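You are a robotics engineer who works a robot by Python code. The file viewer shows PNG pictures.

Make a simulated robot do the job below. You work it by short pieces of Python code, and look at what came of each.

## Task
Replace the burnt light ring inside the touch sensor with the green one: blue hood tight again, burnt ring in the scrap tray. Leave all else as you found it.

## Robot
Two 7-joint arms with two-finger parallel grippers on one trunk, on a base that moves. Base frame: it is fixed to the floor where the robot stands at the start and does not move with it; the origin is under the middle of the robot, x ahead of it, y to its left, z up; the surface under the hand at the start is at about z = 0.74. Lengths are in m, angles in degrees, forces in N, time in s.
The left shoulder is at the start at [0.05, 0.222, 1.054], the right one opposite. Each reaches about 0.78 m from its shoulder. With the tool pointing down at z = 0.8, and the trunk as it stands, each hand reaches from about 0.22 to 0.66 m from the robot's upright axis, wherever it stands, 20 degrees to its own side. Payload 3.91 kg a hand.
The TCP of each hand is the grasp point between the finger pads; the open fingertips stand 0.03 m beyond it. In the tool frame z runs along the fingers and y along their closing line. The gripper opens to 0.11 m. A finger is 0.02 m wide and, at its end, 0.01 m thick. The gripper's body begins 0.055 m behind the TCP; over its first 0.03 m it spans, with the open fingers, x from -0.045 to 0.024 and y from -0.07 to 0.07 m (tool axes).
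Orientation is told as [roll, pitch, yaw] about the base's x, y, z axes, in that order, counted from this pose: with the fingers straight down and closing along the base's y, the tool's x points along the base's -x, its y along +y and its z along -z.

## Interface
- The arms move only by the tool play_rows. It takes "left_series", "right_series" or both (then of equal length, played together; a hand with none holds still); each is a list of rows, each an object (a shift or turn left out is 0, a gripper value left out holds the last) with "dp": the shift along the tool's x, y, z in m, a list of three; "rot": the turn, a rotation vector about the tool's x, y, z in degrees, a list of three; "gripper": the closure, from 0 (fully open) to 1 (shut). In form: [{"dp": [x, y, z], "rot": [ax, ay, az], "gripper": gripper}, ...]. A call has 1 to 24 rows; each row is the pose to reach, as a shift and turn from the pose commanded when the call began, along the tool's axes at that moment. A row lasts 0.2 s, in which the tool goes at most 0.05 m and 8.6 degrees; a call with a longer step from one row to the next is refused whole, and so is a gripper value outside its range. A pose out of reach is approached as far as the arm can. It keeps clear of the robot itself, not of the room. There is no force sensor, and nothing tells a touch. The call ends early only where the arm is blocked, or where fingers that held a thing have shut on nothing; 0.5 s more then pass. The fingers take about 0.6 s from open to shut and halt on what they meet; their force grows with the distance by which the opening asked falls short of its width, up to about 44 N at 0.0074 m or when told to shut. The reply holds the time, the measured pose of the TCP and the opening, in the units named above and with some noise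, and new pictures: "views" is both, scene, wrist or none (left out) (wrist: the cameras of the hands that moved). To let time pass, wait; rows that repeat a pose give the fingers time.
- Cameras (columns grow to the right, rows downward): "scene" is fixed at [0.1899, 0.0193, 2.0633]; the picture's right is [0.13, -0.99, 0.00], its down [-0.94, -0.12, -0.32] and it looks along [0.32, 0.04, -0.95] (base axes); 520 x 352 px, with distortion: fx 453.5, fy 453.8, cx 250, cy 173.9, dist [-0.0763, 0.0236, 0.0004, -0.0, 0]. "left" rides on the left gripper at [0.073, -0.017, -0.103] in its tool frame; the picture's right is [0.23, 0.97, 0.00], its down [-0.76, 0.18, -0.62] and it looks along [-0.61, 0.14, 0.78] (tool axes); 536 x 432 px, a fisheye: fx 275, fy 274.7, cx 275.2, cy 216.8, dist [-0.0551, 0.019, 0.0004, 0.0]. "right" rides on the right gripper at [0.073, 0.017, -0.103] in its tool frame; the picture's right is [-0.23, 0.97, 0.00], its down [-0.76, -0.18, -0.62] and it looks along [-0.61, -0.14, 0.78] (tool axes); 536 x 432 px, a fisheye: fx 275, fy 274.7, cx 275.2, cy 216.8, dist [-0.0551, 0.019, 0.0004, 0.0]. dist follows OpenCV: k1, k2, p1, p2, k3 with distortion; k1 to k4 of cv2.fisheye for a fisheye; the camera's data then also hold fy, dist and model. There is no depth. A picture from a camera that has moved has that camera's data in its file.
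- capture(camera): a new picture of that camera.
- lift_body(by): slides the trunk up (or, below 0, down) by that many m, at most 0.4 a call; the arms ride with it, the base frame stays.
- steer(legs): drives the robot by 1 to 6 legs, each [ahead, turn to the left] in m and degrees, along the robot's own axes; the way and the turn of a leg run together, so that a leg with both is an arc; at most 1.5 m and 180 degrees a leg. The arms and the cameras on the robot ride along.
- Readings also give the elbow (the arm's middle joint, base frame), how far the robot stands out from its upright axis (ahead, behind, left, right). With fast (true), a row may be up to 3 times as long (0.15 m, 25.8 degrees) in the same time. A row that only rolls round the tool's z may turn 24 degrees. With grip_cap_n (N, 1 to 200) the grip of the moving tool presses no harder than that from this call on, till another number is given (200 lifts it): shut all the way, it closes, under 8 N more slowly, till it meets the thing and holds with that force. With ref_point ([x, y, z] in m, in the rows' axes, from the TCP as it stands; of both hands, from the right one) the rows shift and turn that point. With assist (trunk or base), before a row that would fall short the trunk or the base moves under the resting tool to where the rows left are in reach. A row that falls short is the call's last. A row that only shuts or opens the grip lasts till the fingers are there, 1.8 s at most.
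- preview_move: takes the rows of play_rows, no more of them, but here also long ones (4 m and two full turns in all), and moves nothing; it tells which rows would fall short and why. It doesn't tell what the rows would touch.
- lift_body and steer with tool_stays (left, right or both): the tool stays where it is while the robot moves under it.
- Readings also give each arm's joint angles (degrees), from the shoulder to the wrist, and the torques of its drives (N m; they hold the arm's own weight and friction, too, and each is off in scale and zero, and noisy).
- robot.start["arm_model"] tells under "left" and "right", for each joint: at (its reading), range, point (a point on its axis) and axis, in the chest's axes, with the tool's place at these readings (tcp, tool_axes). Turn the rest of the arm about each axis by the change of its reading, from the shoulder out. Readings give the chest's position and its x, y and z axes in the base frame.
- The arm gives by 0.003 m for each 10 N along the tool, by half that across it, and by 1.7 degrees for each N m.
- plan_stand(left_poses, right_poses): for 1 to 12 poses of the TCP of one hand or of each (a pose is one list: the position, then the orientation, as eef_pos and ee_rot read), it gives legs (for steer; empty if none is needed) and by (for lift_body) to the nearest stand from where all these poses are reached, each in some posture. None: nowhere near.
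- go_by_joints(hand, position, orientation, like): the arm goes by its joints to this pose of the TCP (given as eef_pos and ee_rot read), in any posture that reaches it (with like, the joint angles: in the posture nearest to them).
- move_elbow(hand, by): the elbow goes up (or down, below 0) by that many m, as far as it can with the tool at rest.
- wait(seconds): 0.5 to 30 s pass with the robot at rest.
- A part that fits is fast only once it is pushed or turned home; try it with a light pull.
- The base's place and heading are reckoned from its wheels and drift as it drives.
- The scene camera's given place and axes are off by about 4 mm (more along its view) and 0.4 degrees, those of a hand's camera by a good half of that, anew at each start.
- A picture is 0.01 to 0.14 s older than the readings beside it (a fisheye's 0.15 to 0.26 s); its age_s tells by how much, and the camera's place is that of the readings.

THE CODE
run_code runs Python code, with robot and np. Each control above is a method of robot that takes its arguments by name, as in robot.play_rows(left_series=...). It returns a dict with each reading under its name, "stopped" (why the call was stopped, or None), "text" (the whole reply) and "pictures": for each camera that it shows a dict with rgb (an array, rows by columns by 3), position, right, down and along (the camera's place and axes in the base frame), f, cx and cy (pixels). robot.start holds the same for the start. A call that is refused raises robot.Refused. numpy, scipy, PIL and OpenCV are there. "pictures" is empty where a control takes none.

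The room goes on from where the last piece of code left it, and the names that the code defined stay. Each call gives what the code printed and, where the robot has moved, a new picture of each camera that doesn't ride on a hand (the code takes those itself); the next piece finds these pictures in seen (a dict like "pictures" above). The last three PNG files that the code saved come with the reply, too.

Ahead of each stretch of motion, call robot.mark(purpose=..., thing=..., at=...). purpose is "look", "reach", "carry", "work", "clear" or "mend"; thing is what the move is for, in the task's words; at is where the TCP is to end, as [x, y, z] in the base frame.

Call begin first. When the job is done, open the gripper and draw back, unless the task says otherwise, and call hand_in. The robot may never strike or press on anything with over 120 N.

Request:
begin()

```text
The code runs in /workdir/runs/start0.
time_s: 0.0
left_eef_pos: [0.396, 0.3316, 0.9298]
left_ee_rot: [-0.1, 0.0, 0.0]
left_grip_width: 0.1101
left_joint angles: [-30.1, 123.3, 26.5, 110.0, 114.9, -73.7, 32.5]
left_joint torques: [8.6, 5.82, 5.52, -1.59, 0.07, 0.02, 0.13]
left_elbow: [0.1509, 0.4664, 1.1924]
right_eef_pos: [0.4601, -0.0686, 0.9456]
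right_ee_rot: [0.1, 0.0, 0.0]
right_grip_width: 0.1099
right_joint angles: [90.9, 22.4, -75.9, 89.1, -89.4, 104.4, -113.1]
right_joint torques: [10.97, 0.12, 5.68, -0.86, 0.04, -0.02, 0.08]
right_elbow: [0.3307, -0.3188, 1.0653]
trunk travel left (down, up): [-0.296, 0.186]
robot x, y, heading: [0.0001, 0.0006, -0.2]
stands out: [0.505, 0.293, 0.54, 0.384]
chest position: [-0.0, -0.0001, 1.0537]
chest axes: [[1.0, 0.0, 0.0], [0.0, 1.0, 0.0], [0.0, 0.0, 1.0]]
at 0 s; pictures: scene
```

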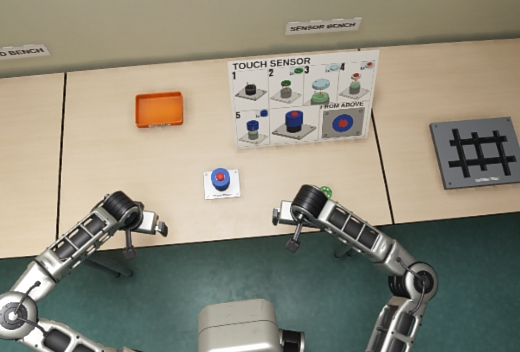

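```python
from PIL import Image
import cv2, json
print(robot.start.keys())
print(robot.start["arm_model"])
def save(p,name,scale=1,crop=None):
    im=Image.fromarray(np.asarray(p['rgb']).astype(np.uint8))
    if crop: im=im.crop(crop)
    if scale!=1: im=im.resize((int(im.width*scale),int(im.height*scale)),Image.LANCZOS)
    im.save(name)
S=robot.capture(camera='scene')['pictures']['scene']
L=robot.capture(camera='left')['pictures']['left']
Rr=robot.capture(camera='right')['pictures']['right']
save(S,'s.png',5,(190,40,390,220))
save(L,'l.png',2)
save(Rr,'r.png',2)
print({k:v for k,v in L.items() if k!='rgb'})
print({k:v for k,v in S.items() if k!='rgb'})
```

```text
dict_keys(['stopped', 'text', 'time_s', 'left_eef_pos', 'left_ee_rot', 'left_grip_width', 'left_joint angles', 'left_joint torques', 'left_elbow', 'right_eef_pos', 'right_ee_rot', 'right_grip_width', 'right_joint angles', 'right_joint torques', 'right_elbow', 'trunk travel left (down, up)', 'robot x, y, heading', 'stands out', 'chest position', 'chest axes', 'pictures', 'arm_model'])
{'left': {'at': [-30.11, 123.32, 26.52, 109.96, 114.86, -73.69, 32.51], 'range': [[-66.0, 170.0], [-23.0, 147.0], [-147.0, 147.0], [2.0, 144.0], [-164.0, 164.0], [-115.0, 115.0], [-172.0, 172.0]], 'point': [[0.05, 0.1578, 0.0], [0.05, 0.2222, 0.0], [0.0746, 0.2968, 0.0424], [0.1512, 0.466, 0.1389], [0.2376, 0.4325, 0.1211], [0.3961, 0.3315, 0.0661], [0.3961, 0.3315, 0.0111]], 'axis': [[0.0, -1.0, 0.0], [0.8651, 0.0, -0.5016], [-0.2755, -0.8356, -0.4752], [0.0111, 0.4915, -0.8708], [-0.8095, 0.5157, 0.2807], [-0.5373, -0.8434, 0.0], [-0.0001, 0.0, 1.0]], 'slides': [False, False, False, False, False, False, False], 'tcp': [0.3961, 0.3315, -0.1239], 'tool_axes': [[-1.0, -0.0001, -0.0001], [-0.0001, 1.0, 0.0], [0.0001, 0.0, -1.0]]},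 'right': {'at': [90.92, 22.35, -75.94, 89.07, -89.36, 104.41, -113.11], 'range': [[-66.0, 170.0], [-23.0, 147.0], [-147.0, 147.0], [2.0, 144.0], [-164.0, 164.0], [-115.0, 115.0], [-172.0, 172.0]], 'point': [[0.05, -0.1578, 0.0], [0.05, -0.2222, 0.0], [0.1326, -0.2562, 0.0013], [0.3325, -0.3175, 0.0094], [0.3859, -0.2433, 0.0325], [0.4603, -0.0688, 0.0813], [0.4603, -0.0688, 0.0263]], 'axis': [[0.0, -1.0, 0.0], [0.016, 0.0, -0.9999], [0.9247, -0.3803, 0.0148], [-0.1079, -0.2246, 0.9685], [0.38, 0.8908, 0.249], [-0.9198, 0.3924, 0.0001], [0.0, 0.0002, -1.0]], 'slides': [False, False, False, False, False, False, False], 'tcp': [0.4603, -0.0688, -0.1087], 'tool_axes': [[-1.0, -0.0001, 0.0], [-0.0001, 1.0, 0.0002], [0.0, 0.0002, -1.0]]}}
{'position': array([0.3225, 0.3149, 1.0328]), 'right': array([-2.274e-01,  9.738e-01, -8.000e-04]), 'down': array([0.761 , 0.1783, 0.6238]), 'along': array([ 0.6076,  0.1412, -0.7816]), 'f': 275.0, 'cx': 275.2, 'cy': 216.8, 'fy': 274.7, 'dist': array([-0.0551,  0.019 ,  0.0004,  0.    ]), 'model': 'fisheye', 'age_s': 0.176}
{'position': array([0.1899, 0.0193, 2.0633]), 'right': array([ 0.1278, -0.9918,  0.    ]), 'down': array([-0.9384, -0.121 , -0.3236]), 'along': array([ 0.321 ,  0.0414, -0.9462]), 'f': 453.5, 'cx': 250.0, 'cy': 173.9, 'fy': 453.8, 'dist': array([-0.0763,  0.0236,  0.0004, -0.    ,  0.    ]), 'model': 'radial', 'age_s': 0.036}
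at 0 s; pictures: s.png, l.png, r.png
```

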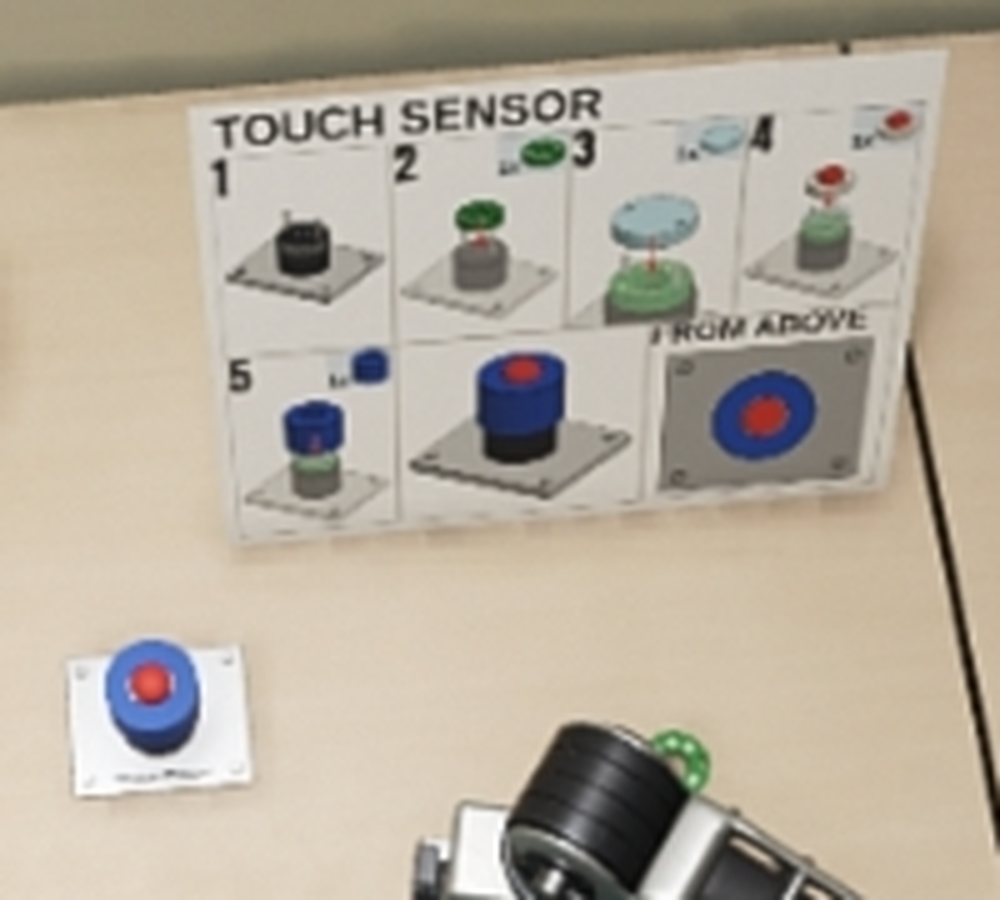

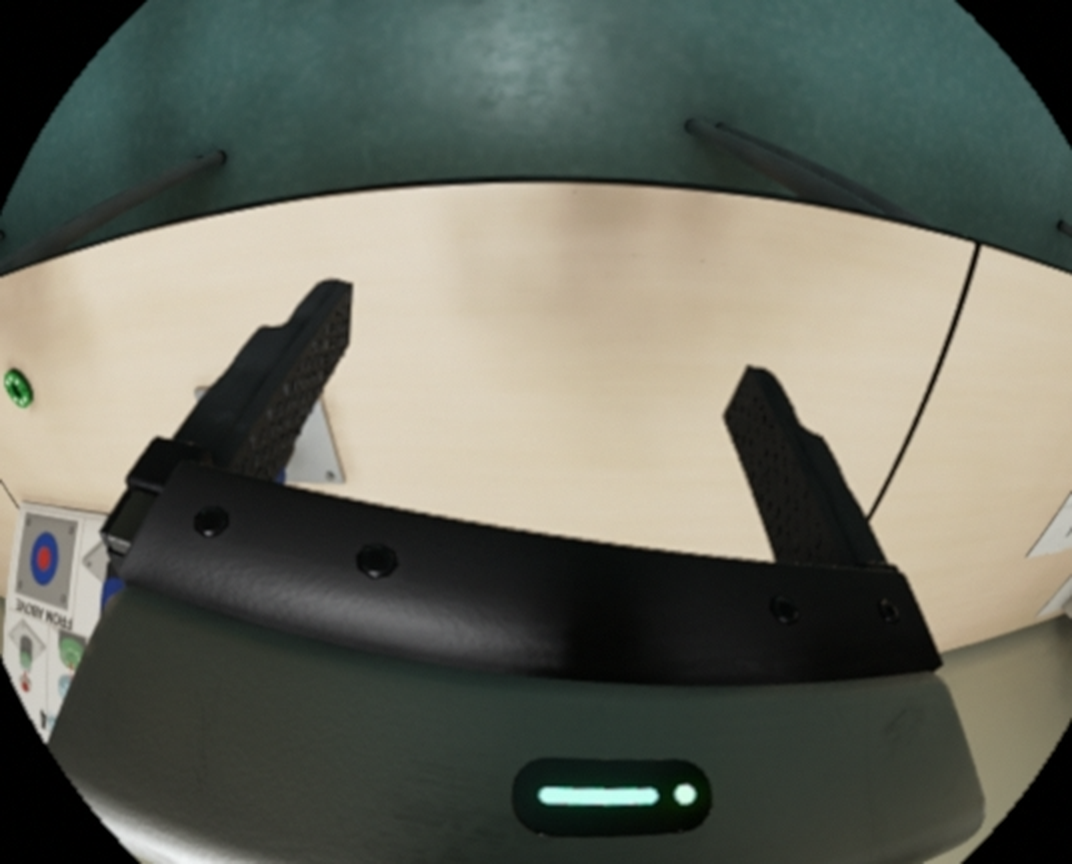

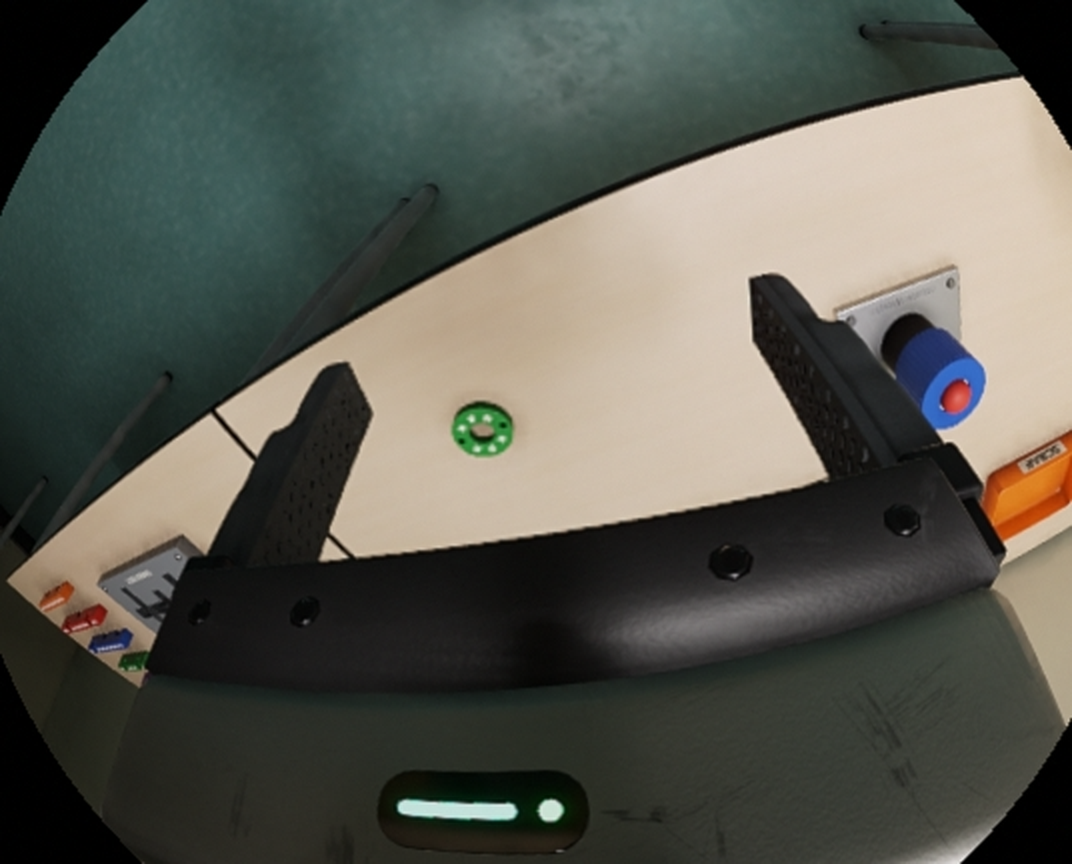

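```python
from scipy.spatial.transform import Rotation as Ro
def avg(cam,n=6):
    ps=[robot.capture(camera=cam)['pictures'][cam] for _ in range(n)]
    p=dict(ps[0]); p['rgb']=np.mean([q['rgb'].astype(float) for q in ps],0)
    for k in ['position','right','down','along']: p[k]=np.mean([q[k] for q in ps],0)
    return p
def KD(p): return np.array([[p['f'],0,p['cx']],[0,p.get('fy',p['f']),p['cy']],[0,0,1.]]),np.array(p['dist'],float)
def CR(p):
    M=np.array([p['right'],p['down'],p['along']]).T
    u,s,vt=np.linalg.svd(M); return u@vt
def ray(p,uv):
    K,D=KD(p); a=np.array(uv,float).reshape(-1,1,2)
    n=(cv2.fisheye.undistortPoints(a,K,D) if p['model']=='fisheye' else cv2.undistortPoints(a,K,D)).reshape(-1,2)
    d=np.c_[n,np.ones(len(n))]@CR(p).T
    d/=np.linalg.norm(d,axis=1)[:,None]
    return d[0] if np.ndim(uv)==1 else d
def onz(p,uv,z):
    d=ray(p,uv); o=np.array(p['position'])
    return o+d*((z-o[2])/d[...,2])[...,None] if d.ndim>1 else o+d*(z-o[2])/d[2]
def proj(p,X):
    K,D=KD(p); Xc=(np.array(X,float).reshape(-1,3)-p['position'])@CR(p)
    if p['model']=='fisheye': uv=cv2.fisheye.projectPoints(Xc.reshape(-1,1,3),np.zeros(3),np.zeros(3),K,D)[0]
    else: uv=cv2.projectPoints(Xc,np.zeros(3),np.zeros(3),K,D)[0]
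    uv=uv.reshape(-1,2); return uv[0] if np.ndim(X)==1 else uv
def tri(obs):
    A=np.zeros((3,3));b=np.zeros(3)
    for p,uv in obs:
        d=ray(p,uv);M=np.eye(3)-np.outer(d,d);A+=M;b+=M@p['position']
    X=np.linalg.solve(A,b)
    return X,[np.round(proj(p,X)-uv,1) for p,uv in obs]
def zoom(p,name,crop,scale,rot=False,gain=1,gamma=1,pts=None):
    a=np.clip(255*(np.asarray(p['rgb'],float)*gain/255).clip(0,1)**gamma,0,255).astype(np.uint8)
    im=Image.fromarray(a).crop(crop); im=im.resize((int(im.width*scale),int(im.height*scale)),Image.BICUBIC)
    a=np.array(im)
    if pts is not None:
        for u,v in np.reshape(pts,(-1,2)):
            cv2.circle(a,(int(round((u-crop[0]+.5)*scale-.5)),int(round((v-crop[1]+.5)*scale-.5))),1,(255,255,0),-1)
    if rot: a=a[::-1,::-1]
    Image.fromarray(a).save(name)
def unz(crop,scale,*xy):
    a=(np.array(xy,float).reshape(-1,2)+.5)/scale-.5+np.array(crop[:2]); return a[0] if len(a)==1 else a
S0=avg('scene',10);R0=avg('right',8);L0=avg('left',8)
zoom(S0,'s.png',(220,40,390,155),7)
zoom(R0,'r.png',(400,115,520,235),8)
zoom(R0,'r2.png',(212,185,272,245),14)
```

```text
at 0 s; pictures: s.png, r.png, r2.png
```

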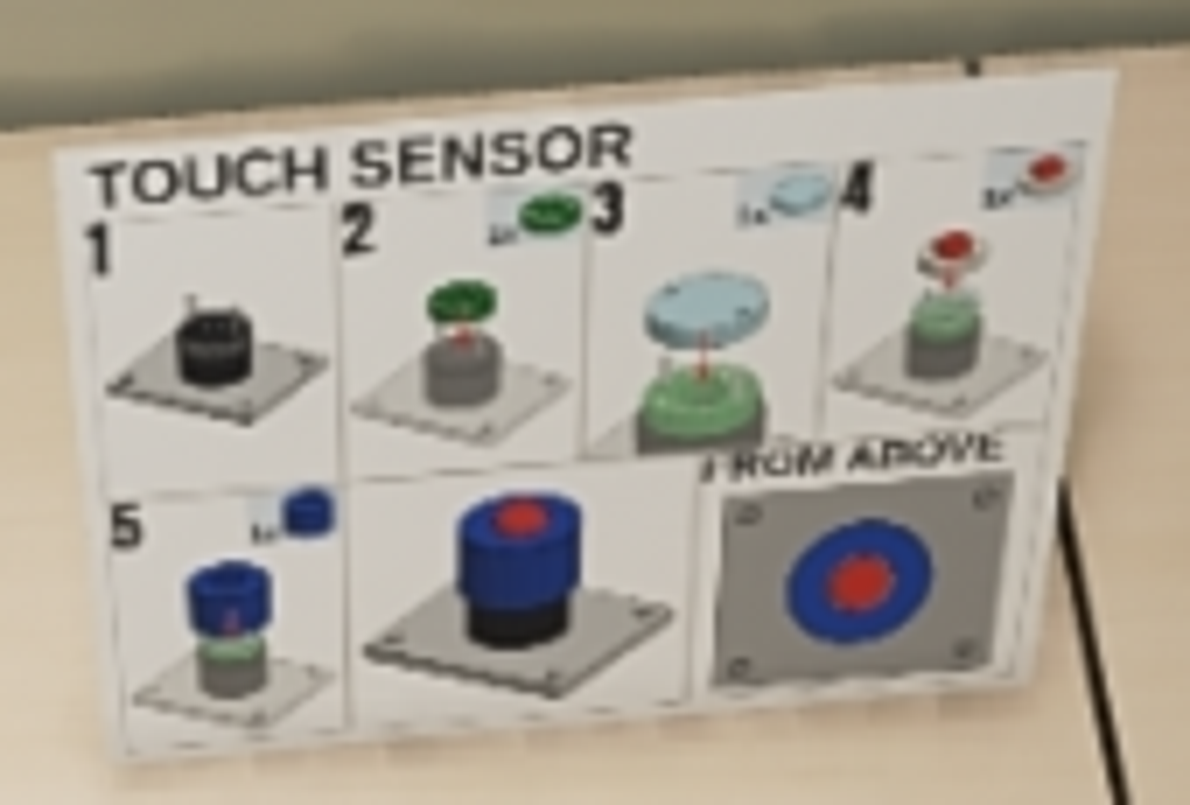

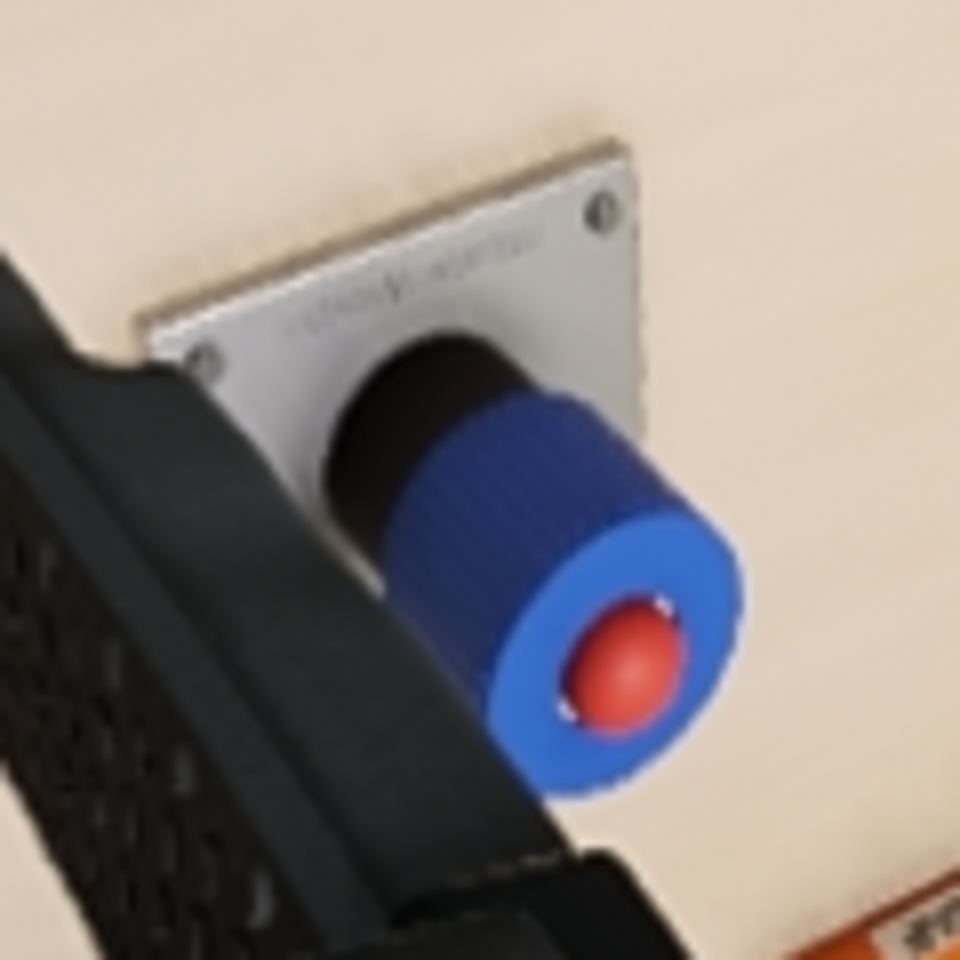

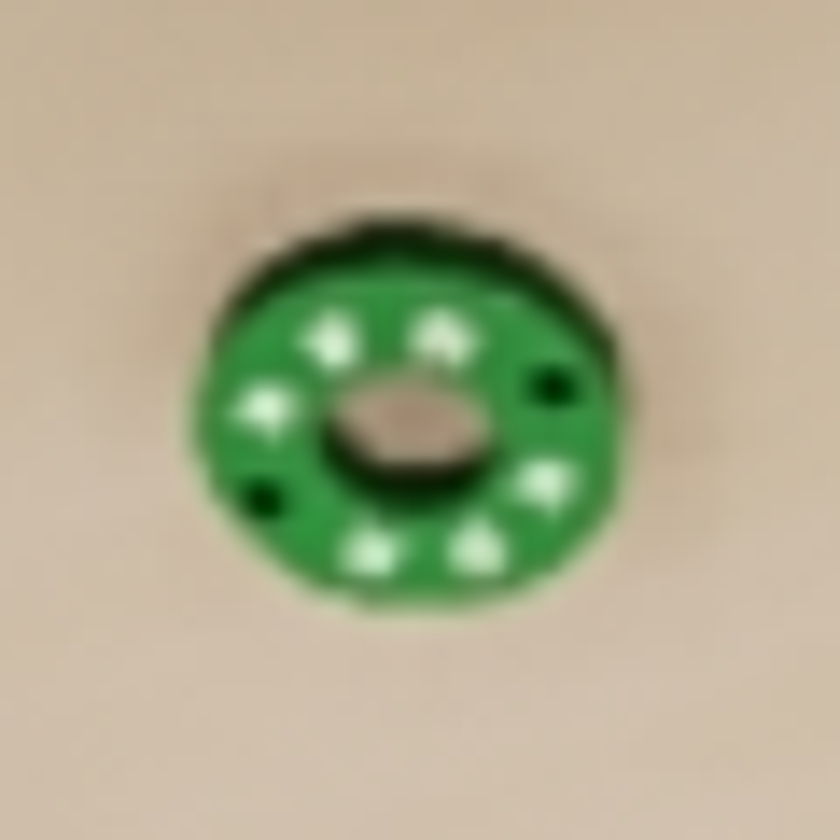

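```python
zoom(S0,'s.png',(195,155,250,210),16)
zoom(L0,'l.png',(85,180,185,260),10)
def ortho(p,cx,cy,z,half,res,name=None,gain=1,gamma=1,stretch=False):
    # image up=+x, left=+y
    n=int(2*half/res); g=(np.arange(n)-(n-1)/2)*res
    X=cx-g[:,None]+0*g[None,:]; Y=cy-g[None,:]+0*g[:,None]
    uv=proj(p,np.c_[X.ravel(),Y.ravel(),np.full(n*n,z)]).reshape(n,n,2).astype(np.float32)
    a=cv2.remap(np.asarray(p['rgb'],np.float32),uv[...,0],uv[...,1],cv2.INTER_CUBIC)
    if stretch: a=(a-stretch[0])/(stretch[1]-stretch[0])*255
    a=(255*(a*gain/255).clip(0,1)**gamma).astype(np.uint8)
    if name: Image.fromarray(a).save(name)
    return a
c=(400,115,520,235)
print(onz(R0,unz(c,8,602,212),.745),onz(R0,unz(c,8,203,362),.745))
print(onz(R0,unz((212,185),14,406,445),.748))
ortho(R0,.56,.16,.745,.07,.00015,'r.png',stretch=(130,220));
```

```text
[0.55116203 0.20468418 0.745     ] [0.57127071 0.11484313 0.745     ]
[ 0.6076098  -0.15274069  0.748     ]
at 0 s; pictures: s.png, l.png, r.png
```

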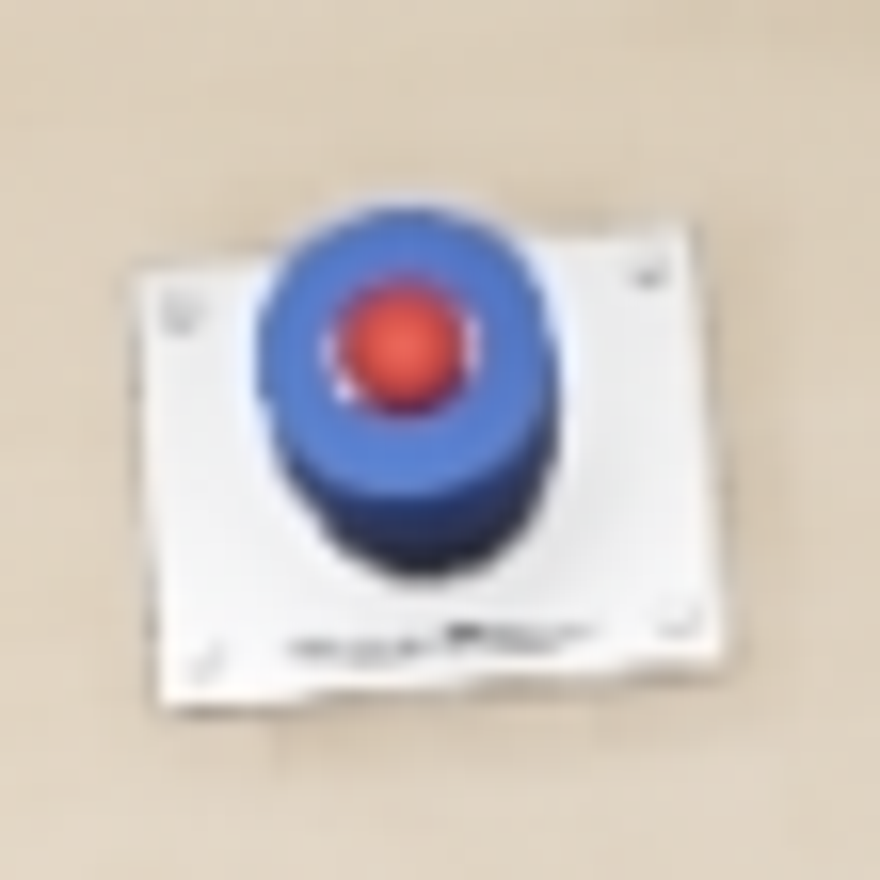

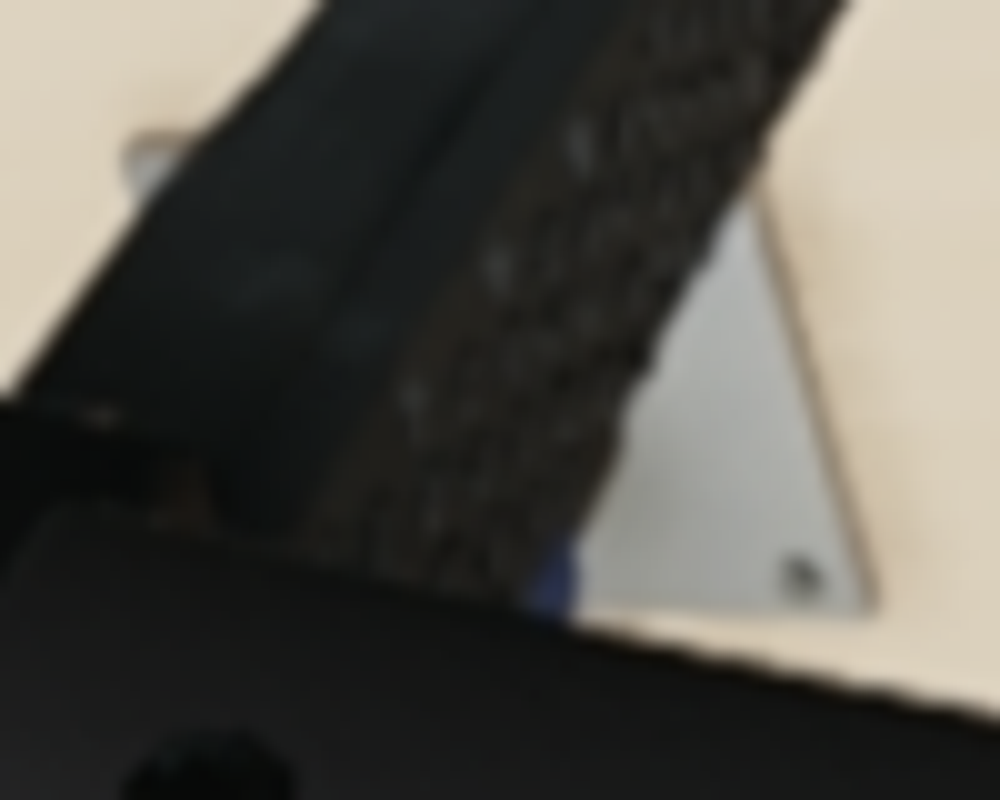

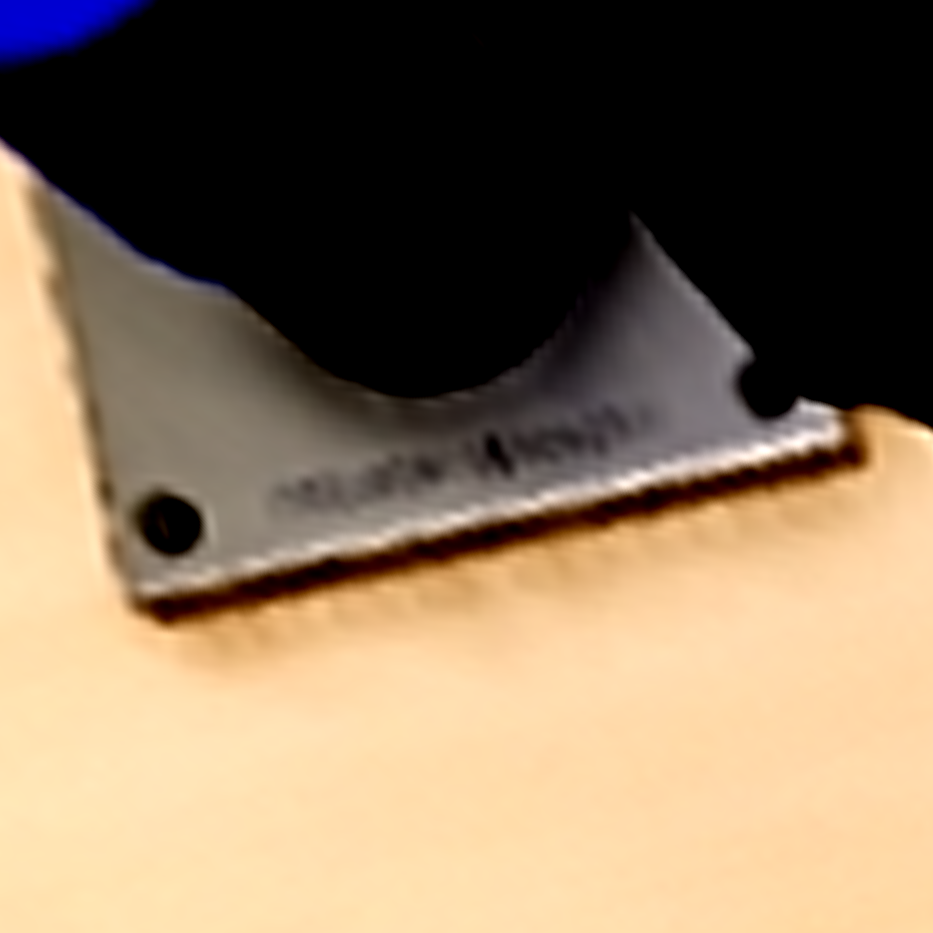

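```python
cs=(195,155);cr=(400,115);cl=(85,180)
print('screw NL',tri([(S0,unz(cs,16,203,660)),(R0,unz(cr,8,602,212))]))
print('screw NR',tri([(S0,unz(cs,16,678,618)),(R0,unz(cr,8,203,362))]))
print('screw FL',tri([(S0,unz(cs,16,180,312)),(L0,unz(cl,10,800,573))]))
print('hood top',tri([(S0,unz(cs,16,405,352)),(R0,unz(cr,8,615,656))]))
print('ring',tri([(R0,unz((212,185),14,406,445)),(L0,np.array([9,193.5]))]))
print('ring S',onz(S0,[325.5,192.],.748))
print('screws S',onz(S0,unz(cs,16,203,660,678,618,180,312,648,272),.745))
print('hood S',onz(S0,unz(cs,16,258,352,552,352),.82))
print('ring R',onz(R0,unz((212,185),14,190,430,625,450,550,387,260,500),.748))
print('tray',onz(S0,[[135,95],[182,92],[183,123],[137,127]],.765))
print('sheet',onz(S0,[[236,149],[367,137]],.745))
print('edge',onz(S0,[[200,240],[350,229]],.74))
print(robot.plan_stand(right_poses=[[.6,.17,.80,0,0,0],[.6,.17,.9,0,0,0],[.607,-.153,.77,0,0,0]]))
print(robot.plan_stand(left_poses=[[.6,.17,.80,0,0,0],[.6,.17,.9,0,0,0],[.82,.39,.79,0,0,0]]))
```

```text
screw NL (array([0.54689207, 0.19538941, 0.75566236]), [array([-0.2,  0.4]), array([-0.2,  1. ])])
screw NR (array([0.56660821, 0.10856538, 0.75514441]), [array([-0.3,  0.4]), array([-0.5,  1.1])])
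screw FL (array([0.61865113, 0.21184391, 0.74857996]), [array([-0.2, -0.2]), array([-0.3, -0.4])])
hood top (array([0.59121915, 0.16009816, 0.81958167]), [array([-0.4,  0.4]), array([-0.6,  1.1])])
ring (array([ 0.60668642, -0.15273464,  0.74796633]), [array([-0.2, -0.5]), array([0. , 0.4])])
ring S [ 0.60789638 -0.15751774  0.748     ]
screws S [[0.55123566 0.19636092 0.745     ]
 [0.5709421  0.10840952 0.745     ]
 [0.61930997 0.21171979 0.745     ]
 [0.63885357 0.12363235 0.745     ]]
hood S [[0.58913933 0.18554766 0.82      ]
 [0.59593974 0.13279271 0.82      ]]
ring R [[ 0.60079196 -0.17354012  0.748     ]
 [ 0.61320449 -0.13152479  0.748     ]
 [ 0.60389259 -0.1366049   0.748     ]
 [ 0.61101055 -0.1695269   0.748     ]]
tray [[0.85066356 0.48039321 0.765     ]
 [0.88012522 0.33039514 0.765     ]
 [0.77154911 0.30743281 0.765     ]
 [0.73978053 0.44962826 0.765     ]]
sheet [[ 0.71319818  0.13097257  0.745     ]
 [ 0.80754959 -0.27603443  0.745     ]]
edge [[ 0.41613     0.19690379  0.74      ]
 [ 0.50518846 -0.23995114  0.74      ]]
{'stopped': None, 'text': 'legs: [[0.0, 45.0], [0.2121, 0.0], [0.0, -45.0]]\nby: 0.0', 'legs': [[0.0, 45.0], [0.2121, 0.0], [0.0, -45.0]], 'by': 0.0, 'pictures': {}}
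{'stopped': None, 'text': 'legs: [[0.0, 18.4], [0.2372, 0.0], [0.0, -48.4]]\nby: 0.0', 'legs': [[0.0, 18.4], [0.2372, 0.0], [0.0, -48.4]], 'by': 0.0, 'pictures': {}}
at 0 s; pictures: scene
```

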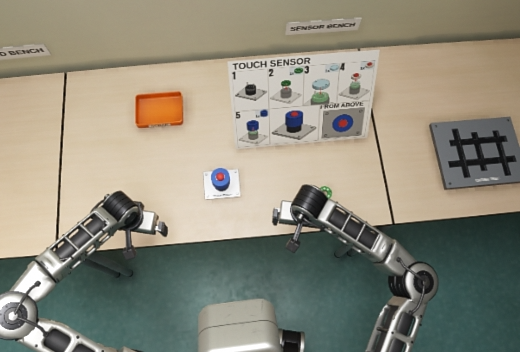

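```python
R_DOWN=np.diag([-1.,1,-1])
def Rm(rpy): return Ro.from_euler('xyz',rpy,degrees=True).as_matrix()@R_DOWN
def rpy(R): return Ro.from_matrix(R@R_DOWN.T).as_euler('xyz',degrees=True)
st=robot.start
cmd={h:[np.array(st[h+'_eef_pos']),Rm([0,0,0])] for h in('left','right')}
def mkrows(h,poses):
    p0,R0_=cmd[h]; rows=[]
    for q in poses:
        p,R=q[0],q[1]
        r={'dp':(R0_.T@(np.array(p)-p0)).tolist(),'rot':Ro.from_matrix(R0_.T@R).as_rotvec(degrees=True).tolist()}
        if len(q)>2 and q[2] is not None: r['gripper']=float(np.clip(1-q[2]/.11,0,1))
        rows.append(r)
    return rows
def prev(h,poses):
    r=robot.preview_move(**{h+'_series':mkrows(h,[(p,Rm(o)) for p,o in poses])}); print(r['text']); return r
d=np.array([.21,0,0])
o=[0,0,12.5]
prev('left',[(np.array([.594,.16,.9])-d,o),(np.array([.594,.16,.81])-d,o),(np.array([.795,.375,.85])-d,o),(np.array([.795,.375,.776])-d,o),(np.array([.607,-.153,.86])-d,o),(np.array([.607,-.153,.772])-d,o)])
prev('right',[(np.array([.594,.16,.9])-d,o),(np.array([.594,.16,.81])-d,o),(np.array([.56,.0,.772])-d,o)])
print(robot.plan_stand(left_poses=[[.594,.16,.81,0,0,12],[.594,.16,.9,0,0,12],[.8,.38,.776,0,0,12],[.607,-.153,.772,0,0,12]],right_poses=[[.594,.16,.81,0,0,12],[.594,.16,.9,0,0,12]])['text'])
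for z in [.9,.95,1.0,1.05]:
    a=onz(S0,[[228,61],[379,50]],z);print(z,a.round(3),np.linalg.norm(a[0]-a[1]))
zoom(S0,'s.png',(0,180,520,352),2.5)
```

```text
left hand would fall short: row 3, 4, 5, 6 (row 3: joint 1, 2 at its end (1 is at the shoulder); short by 0.038 m and 0.0 degrees; another posture of the arm reaches the last pose; with assist the robot looks for a place from which the rows are in reach)
every row is in reach
legs: [[0.3, 0.0]]
by: 0.0
0.9 [[ 0.929  0.181  0.9  ]
 [ 1.028 -0.267  0.9  ]] 0.45824408237120273
0.95 [[ 0.897  0.174  0.95 ]
 [ 0.992 -0.254  0.95 ]] 0.4385482136197541
1.0 [[ 0.865  0.167  1.   ]
 [ 0.956 -0.242  1.   ]] 0.4188523448683055
1.05 [[ 0.833  0.16   1.05 ]
 [ 0.92  -0.23   1.05 ]] 0.3991564761168569
at 0 s; pictures: scene, s.png
```

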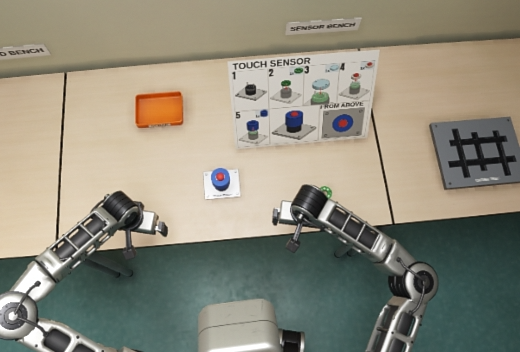

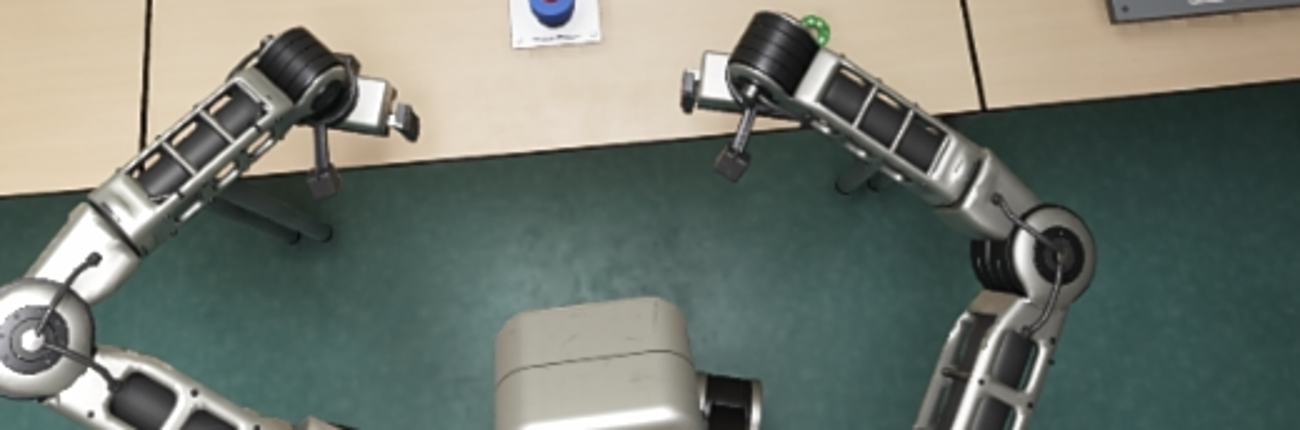

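```python
from scipy.optimize import least_squares
AM=robot.start['arm_model']
def fk(h,q,elbow=False):
    m=AM[h];T=np.eye(4)
    for i in range(7):
        a=np.array(m['axis'][i]);a/=np.linalg.norm(a);p=np.array(m['point'][i])
        if i==3: E=(T@np.r_[p,1])[:3]
        R=Ro.from_rotvec(a*np.radians(q[i]-m['at'][i])).as_matrix()
        Ti=np.eye(4);Ti[:3,:3]=R;Ti[:3,3]=p-R@p;T=T@Ti
    P=(T@np.r_[m['tcp'],1])[:3];R=T[:3,:3]@np.array(m['tool_axes']).T
    return (P,R,E) if elbow else (P,R)
def ik(h,P,R,q0):
    rg=np.array(AM[h]['range']);mid=rg.mean(1);hw=(rg[:,1]-rg[:,0])/2
    def f(q):
        p,r=fk(h,q);return np.r_[(p-P)*1000,Ro.from_matrix(r@R.T).as_rotvec(degrees=True)*3,((q-mid)/hw)**3*.7]
    s=least_squares(f,np.clip(q0,rg[:,0]+1,rg[:,1]-1),bounds=(rg[:,0],rg[:,1]),max_nfev=200)
    return s.x,np.linalg.norm(s.fun[:6])
ch=np.array([.22,0,1.0537])
for q0 in ([100,50,-100,100,100,-80,30],[100,50,100,100,100,-80,30],[100,50,-100,100,-90,80,-130]):
    q=q0;print()
    for P in ([.594,.16,.93],[.594,.16,.81],[.56,.33,.775],[.795,.375,.776],[.607,-.153,.772]):
        q,e=ik('left',np.array(P)-ch,Rm([0,0,12.5]),q);print(P,q.round(0),round(e,2),(fk('left',q,True)[2]+ch).round(3))
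q=AM['right']['at']
for P in ([.594,.16,.9],[.594,.16,.81],[.58,.0,.775],[.56,-.38,.86]):
    q,e=ik('right',np.array(P)-ch,Rm([0,0,12.5]),q);print(P,q.round(0),round(e,2),(fk('right',q,True)[2]+ch).round(3))
```

```text
[0.594, 0.16, 0.93] [110.  46. -99. 118. 104. -88.  83.] 0.0 [0.478 0.424 1.125]
[0.594, 0.16, 0.81] [ 87.  47. -98. 118.  84. -82.  85.] 0.0 [0.488 0.425 1.041]
[0.56, 0.33, 0.775] [ 60.  78. -76. 121.  77. -80.  56.] 0.0 [0.341 0.51  1.019]
[0.795, 0.375, 0.776] [ 78.  39. -83.  47.  84. -83.  20.] 0.0 [0.509 0.393 1.004]
[0.607, -0.153, 0.772] [ 78. -15. -95.  66.  80. -84.  94.] 0.0 [0.547 0.127 0.995]

[0.594, 0.16, 0.93] [  84.  -23.  147.    2.  164. -115.   26.] 245.91 [0.545 0.116 1.01 ]
[0.594, 0.16, 0.81] [  69.  -23.  147.    2.  164. -115.   34.] 220.15 [0.525 0.116 0.94 ]
[0.56, 0.33, 0.775] [  65.   -2.  147.    2.  164. -112.   16.] 243.05 [0.534 0.221 0.915]
[0.795, 0.375, 0.776] [104. -17. 147.  82. 164.  -7.  41.] 126.06 [0.554 0.148 1.106]
[0.607, -0.153, 0.772] [ 70. -23. 147.   2.  66.  85. 172.] 199.17 [0.526 0.116 0.943]

[0.594, 0.16, 0.93] [ 111.   46. -101.  118.  -75.   87.  -98.] 0.0 [0.477 0.424 1.13 ]
[0.594, 0.16, 0.81] [  90.   46. -101.  118.  -95.   80.  -95.] 0.0 [0.489 0.424 1.049]
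[0.56, 0.33, 0.775] [  65.   79.  -81.  121. -103.   79. -124.] 0.0 [0.342 0.51  1.023]
[0.795, 0.375, 0.776] [  81.   39.  -92.   47.  -90.   80. -160.] 0.0 [0.511 0.394 1.017]
[0.607, -0.153, 0.772] [ 81. -15. -98.  66. -95.  81. -85.] 0.0 [0.549 0.126 1.008]
[0.594, 0.16, 0.9] [ 102.  -15.  -97.   70.  -76.   85. -108.] 0.0 [ 0.546 -0.124  1.111]
[0.594, 0.16, 0.81] [  87.  -16.  -98.   70.  -90.   82. -107.] 0.0 [ 0.551 -0.123  1.038]
[0.58, 0.0, 0.775] [  88.   15. -104.  104.  -96.   76. -102.] 0.0 [ 0.562 -0.279  1.037]
[0.56, -0.38, 0.86] [  71.   87.  -71.  119.  -91.   90. -160.] 0.0 [ 0.307 -0.518  1.048]
at 0 s; pictures: none, as the robot has not moved
```

```python
robot.mark(purpose='reach',thing='blue hood',at=[.594,.165,.93])
try:
    r=robot.go_by_joints(hand='left',position=[.374,.165,.93],orientation=[0,0,-45],like=[110,46,-99,118,104,-88,26])
    print(r['text'])
    if r['stopped'] is None:
        r=robot.steer(legs=[[.22,0]]); print(r['text'])
except robot.Refused as e: print('refused',e)
L1=avg('left',5);R1=avg('right',5)
save(L1,'l.png',2);save(R1,'r.png',2)
```

```text
time_s: 4.9
left_eef_pos: [0.3741, 0.1639, 0.9294]
left_ee_rot: [-0.3, 0.0, -44.9]
left_grip_width: 0.1101
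left_joint angles: [105.7, 47.6, -95.1, 117.9, 102.7, -90.8, 24.9]
left_joint torques: [11.1, -0.62, 5.92, -0.71, 0.16, -0.1, 0.08]
left_elbow: [0.257, 0.431, 1.112]
right_eef_pos: [0.4601, -0.0685, 0.9457]
right_ee_rot: [0.1, 0.0, 0.0]
right_grip_width: 0.1099
right_joint angles: [90.2, 22.2, -74.9, 89.1, -90.1, 105.1, -113.1]
right_joint torques: [10.32, -0.04, 5.7, -0.69, 0.04, 0.02, 0.11]
right_elbow: [0.334, -0.3137, 1.0591]
trunk travel left (down, up): [-0.296, 0.186]
robot x, y, heading: [0.0001, 0.0006, -0.2]
stands out: [0.505, 0.293, 0.489, 0.383]
chest position: [-0.0, -0.0001, 1.0537]
chest axes: [[1.0, 0.0, 0.0], [0.0, 1.0, 0.0], [0.0, 0.0, 1.0]]
time_s: 6.7
left_eef_pos: [0.5898, 0.1649, 0.9299]
left_ee_rot: [-0.2, -0.1, -44.8]
left_grip_width: 0.1101
left_joint angles: [105.7, 47.7, -95.0, 118.0, 102.6, -90.8, 25.0]
left_joint torques: [10.64, -0.15, 5.91, -0.31, 0.07, 0.03, 0.11]
left_elbow: [0.4702, 0.4297, 1.1128]
right_eef_pos: [0.6756, -0.0684, 0.9461]
right_ee_rot: [0.1, 0.0, 0.1]
right_grip_width: 0.1099
right_joint angles: [90.2, 22.2, -74.9, 89.1, -90.1, 105.1, -113.1]
right_joint torques: [10.74, 0.59, 6.24, -0.75, 0.04, -0.03, 0.06]
right_elbow: [0.5498, -0.3186, 1.0599]
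trunk travel left (down, up): [-0.296, 0.186]
robot x, y, heading: [0.2116, 0.0019, 0.0]
stands out: [0.505, 0.293, 0.49, 0.383]
chest position: [0.2151, -0.0008, 1.0528]
chest axes: [[1.0, 0.0017, -0.0003], [-0.0017, 1.0, 0.0], [0.0003, 0.0, 1.0]]
at 7 s; pictures: scene, l.png, r.png
```

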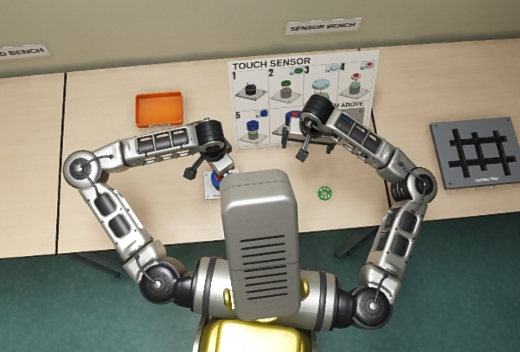

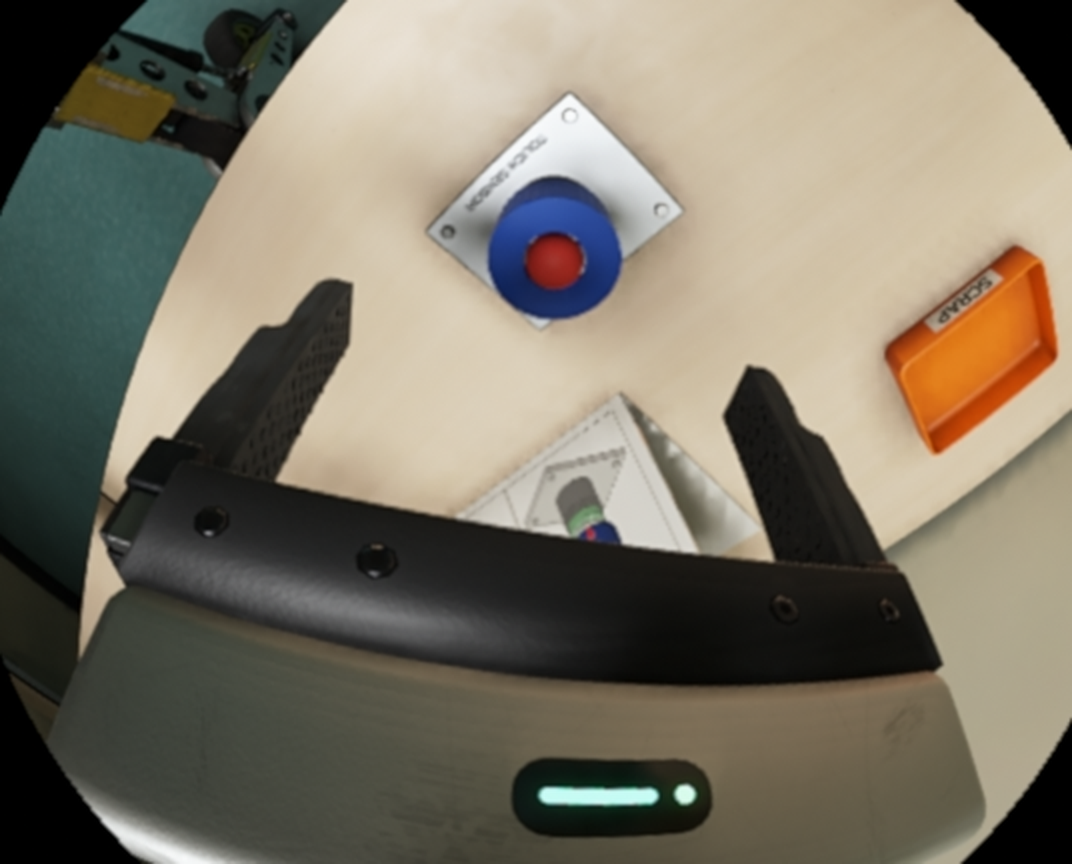

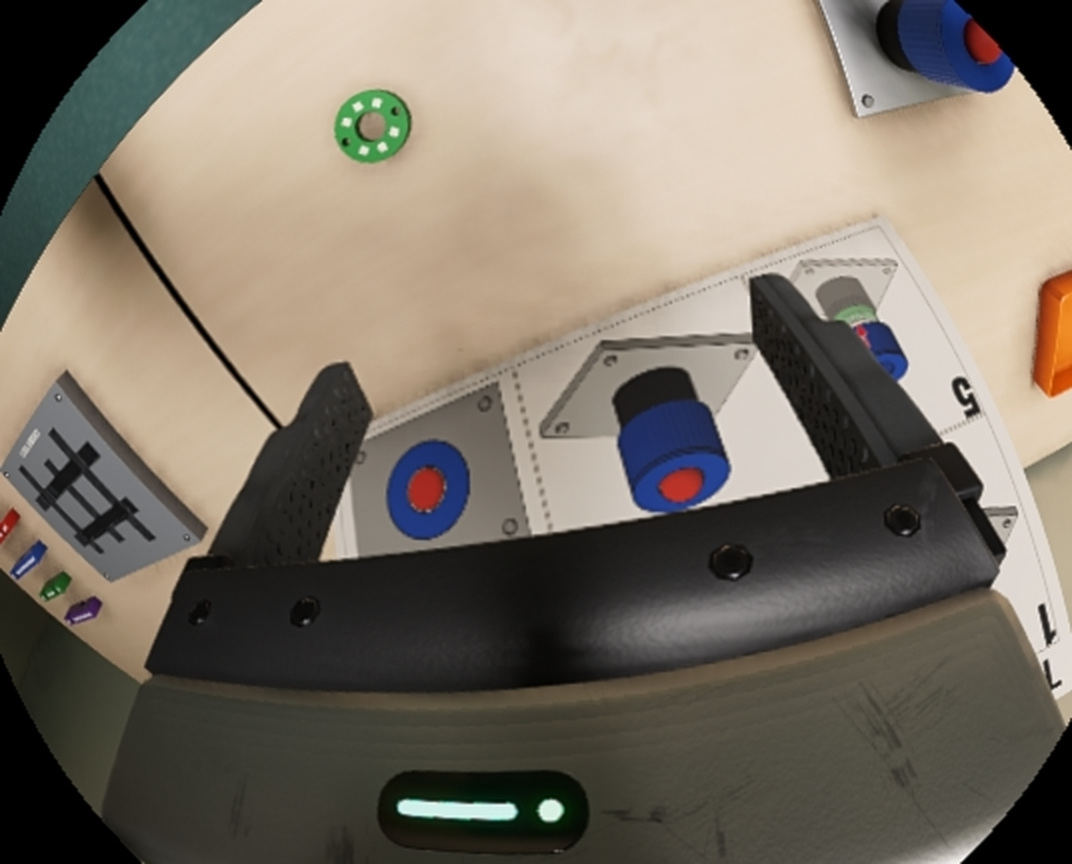

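```python
from scipy.ndimage import map_coordinates, gaussian_filter1d
def avg(cam,n=6):
    rs=[robot.capture(camera=cam) for _ in range(n)]
    ps=[r['pictures'][cam] for r in rs]
    p=dict(ps[0]); p['rgb']=np.mean([q['rgb'].astype(float) for q in ps],0)
    for k in ['position','right','down','along']: p[k]=np.mean([q[k] for q in ps],0)
    p['keys']=list(rs[0].keys())
    if cam+'_eef_pos' in rs[0]:
        p['tp']=np.mean([r[cam+'_eef_pos'] for r in rs],0)
        p['tR']=Ro.from_matrix([Rm(r[cam+'_ee_rot']) for r in rs]).mean().as_matrix()
    p['sd']=np.std([q['position'] for q in ps],0)
    return p
L1=avg('left',6);print(L1['keys'],L1['sd'],L1.get('tp'))
def circ(c,r,ang): 
    a=np.radians(np.asarray(ang,float));return np.c_[c[0]+r*np.cos(a),c[1]+r*np.sin(a),np.full(len(a),c[2])]
def edges(p,c,r,ang,w=4,fn=None,minmag=8):
    out=[];img=np.asarray(p['rgb'],float)
    ch_=[img[...,k] for k in range(3)] if fn is None else [fn(img)]
    for a in ang:
        u=proj(p,circ(c,r,[a-1,a,a+1]));t=u[2]-u[0];t/=np.linalg.norm(t);n=np.array([t[1],-t[0]])
        if n@(u[1]-proj(p,np.array(c,float)))<0:n=-n
        s=np.arange(-w-1.5,w+1.51,.1)
        pr=np.mean([[map_coordinates(C,(u[1]+k*t+s[:,None]*n)[:,::-1].T,order=1) for C in ch_] for k in(-1,-.5,0,.5,1)],0)
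        g=gaussian_filter1d(pr,6,axis=1,order=1,mode='nearest')*10
        g=np.linalg.norm(g,axis=0) if fn is None else -g[0]
        g[np.abs(s)>w]=0;i=g.argmax()
        if g[i]>minmag and abs(s[i])<w-.15: out.append(u[1]+s[i]*n)
    return np.array(out)
def fitc(p,uv,z):
    X=onz(p,uv,z)[:,:2];c=X.mean(0)
    s=least_squares(lambda v:(np.linalg.norm(X-v[:2],axis=1)-v[2])*1000,np.r_[c,.02],loss='soft_l1',f_scale=.15)
    return s.x,np.std(s.fun)
c0=onz(L1,[277.5,128.5],.82);print(c0)
blue=lambda im: im[...,2]-im[...,0]
e1=edges(L1,c0,.0265,np.arange(0,360,6),3)
print(fitc(L1,e1,.82))
zoom(L1,'l.png',(205,38,350,173),7,pts=e1)
zoom(R1,'r.png',(400,0,520,70),8)
zoom(R1,'r2.png',(160,38,212,90),16)
```

```text
['stopped', 'text', 'taken', 'pictures'] [1.11022302e-16 2.77555756e-17 0.00000000e+00] None
[0.591739   0.16580244 0.82      ]
(array([0.59244501, 0.16472174, 0.02717542]), np.float64(0.45010165864828006))
at 7 s; pictures: l.png, r.png, r2.png
```

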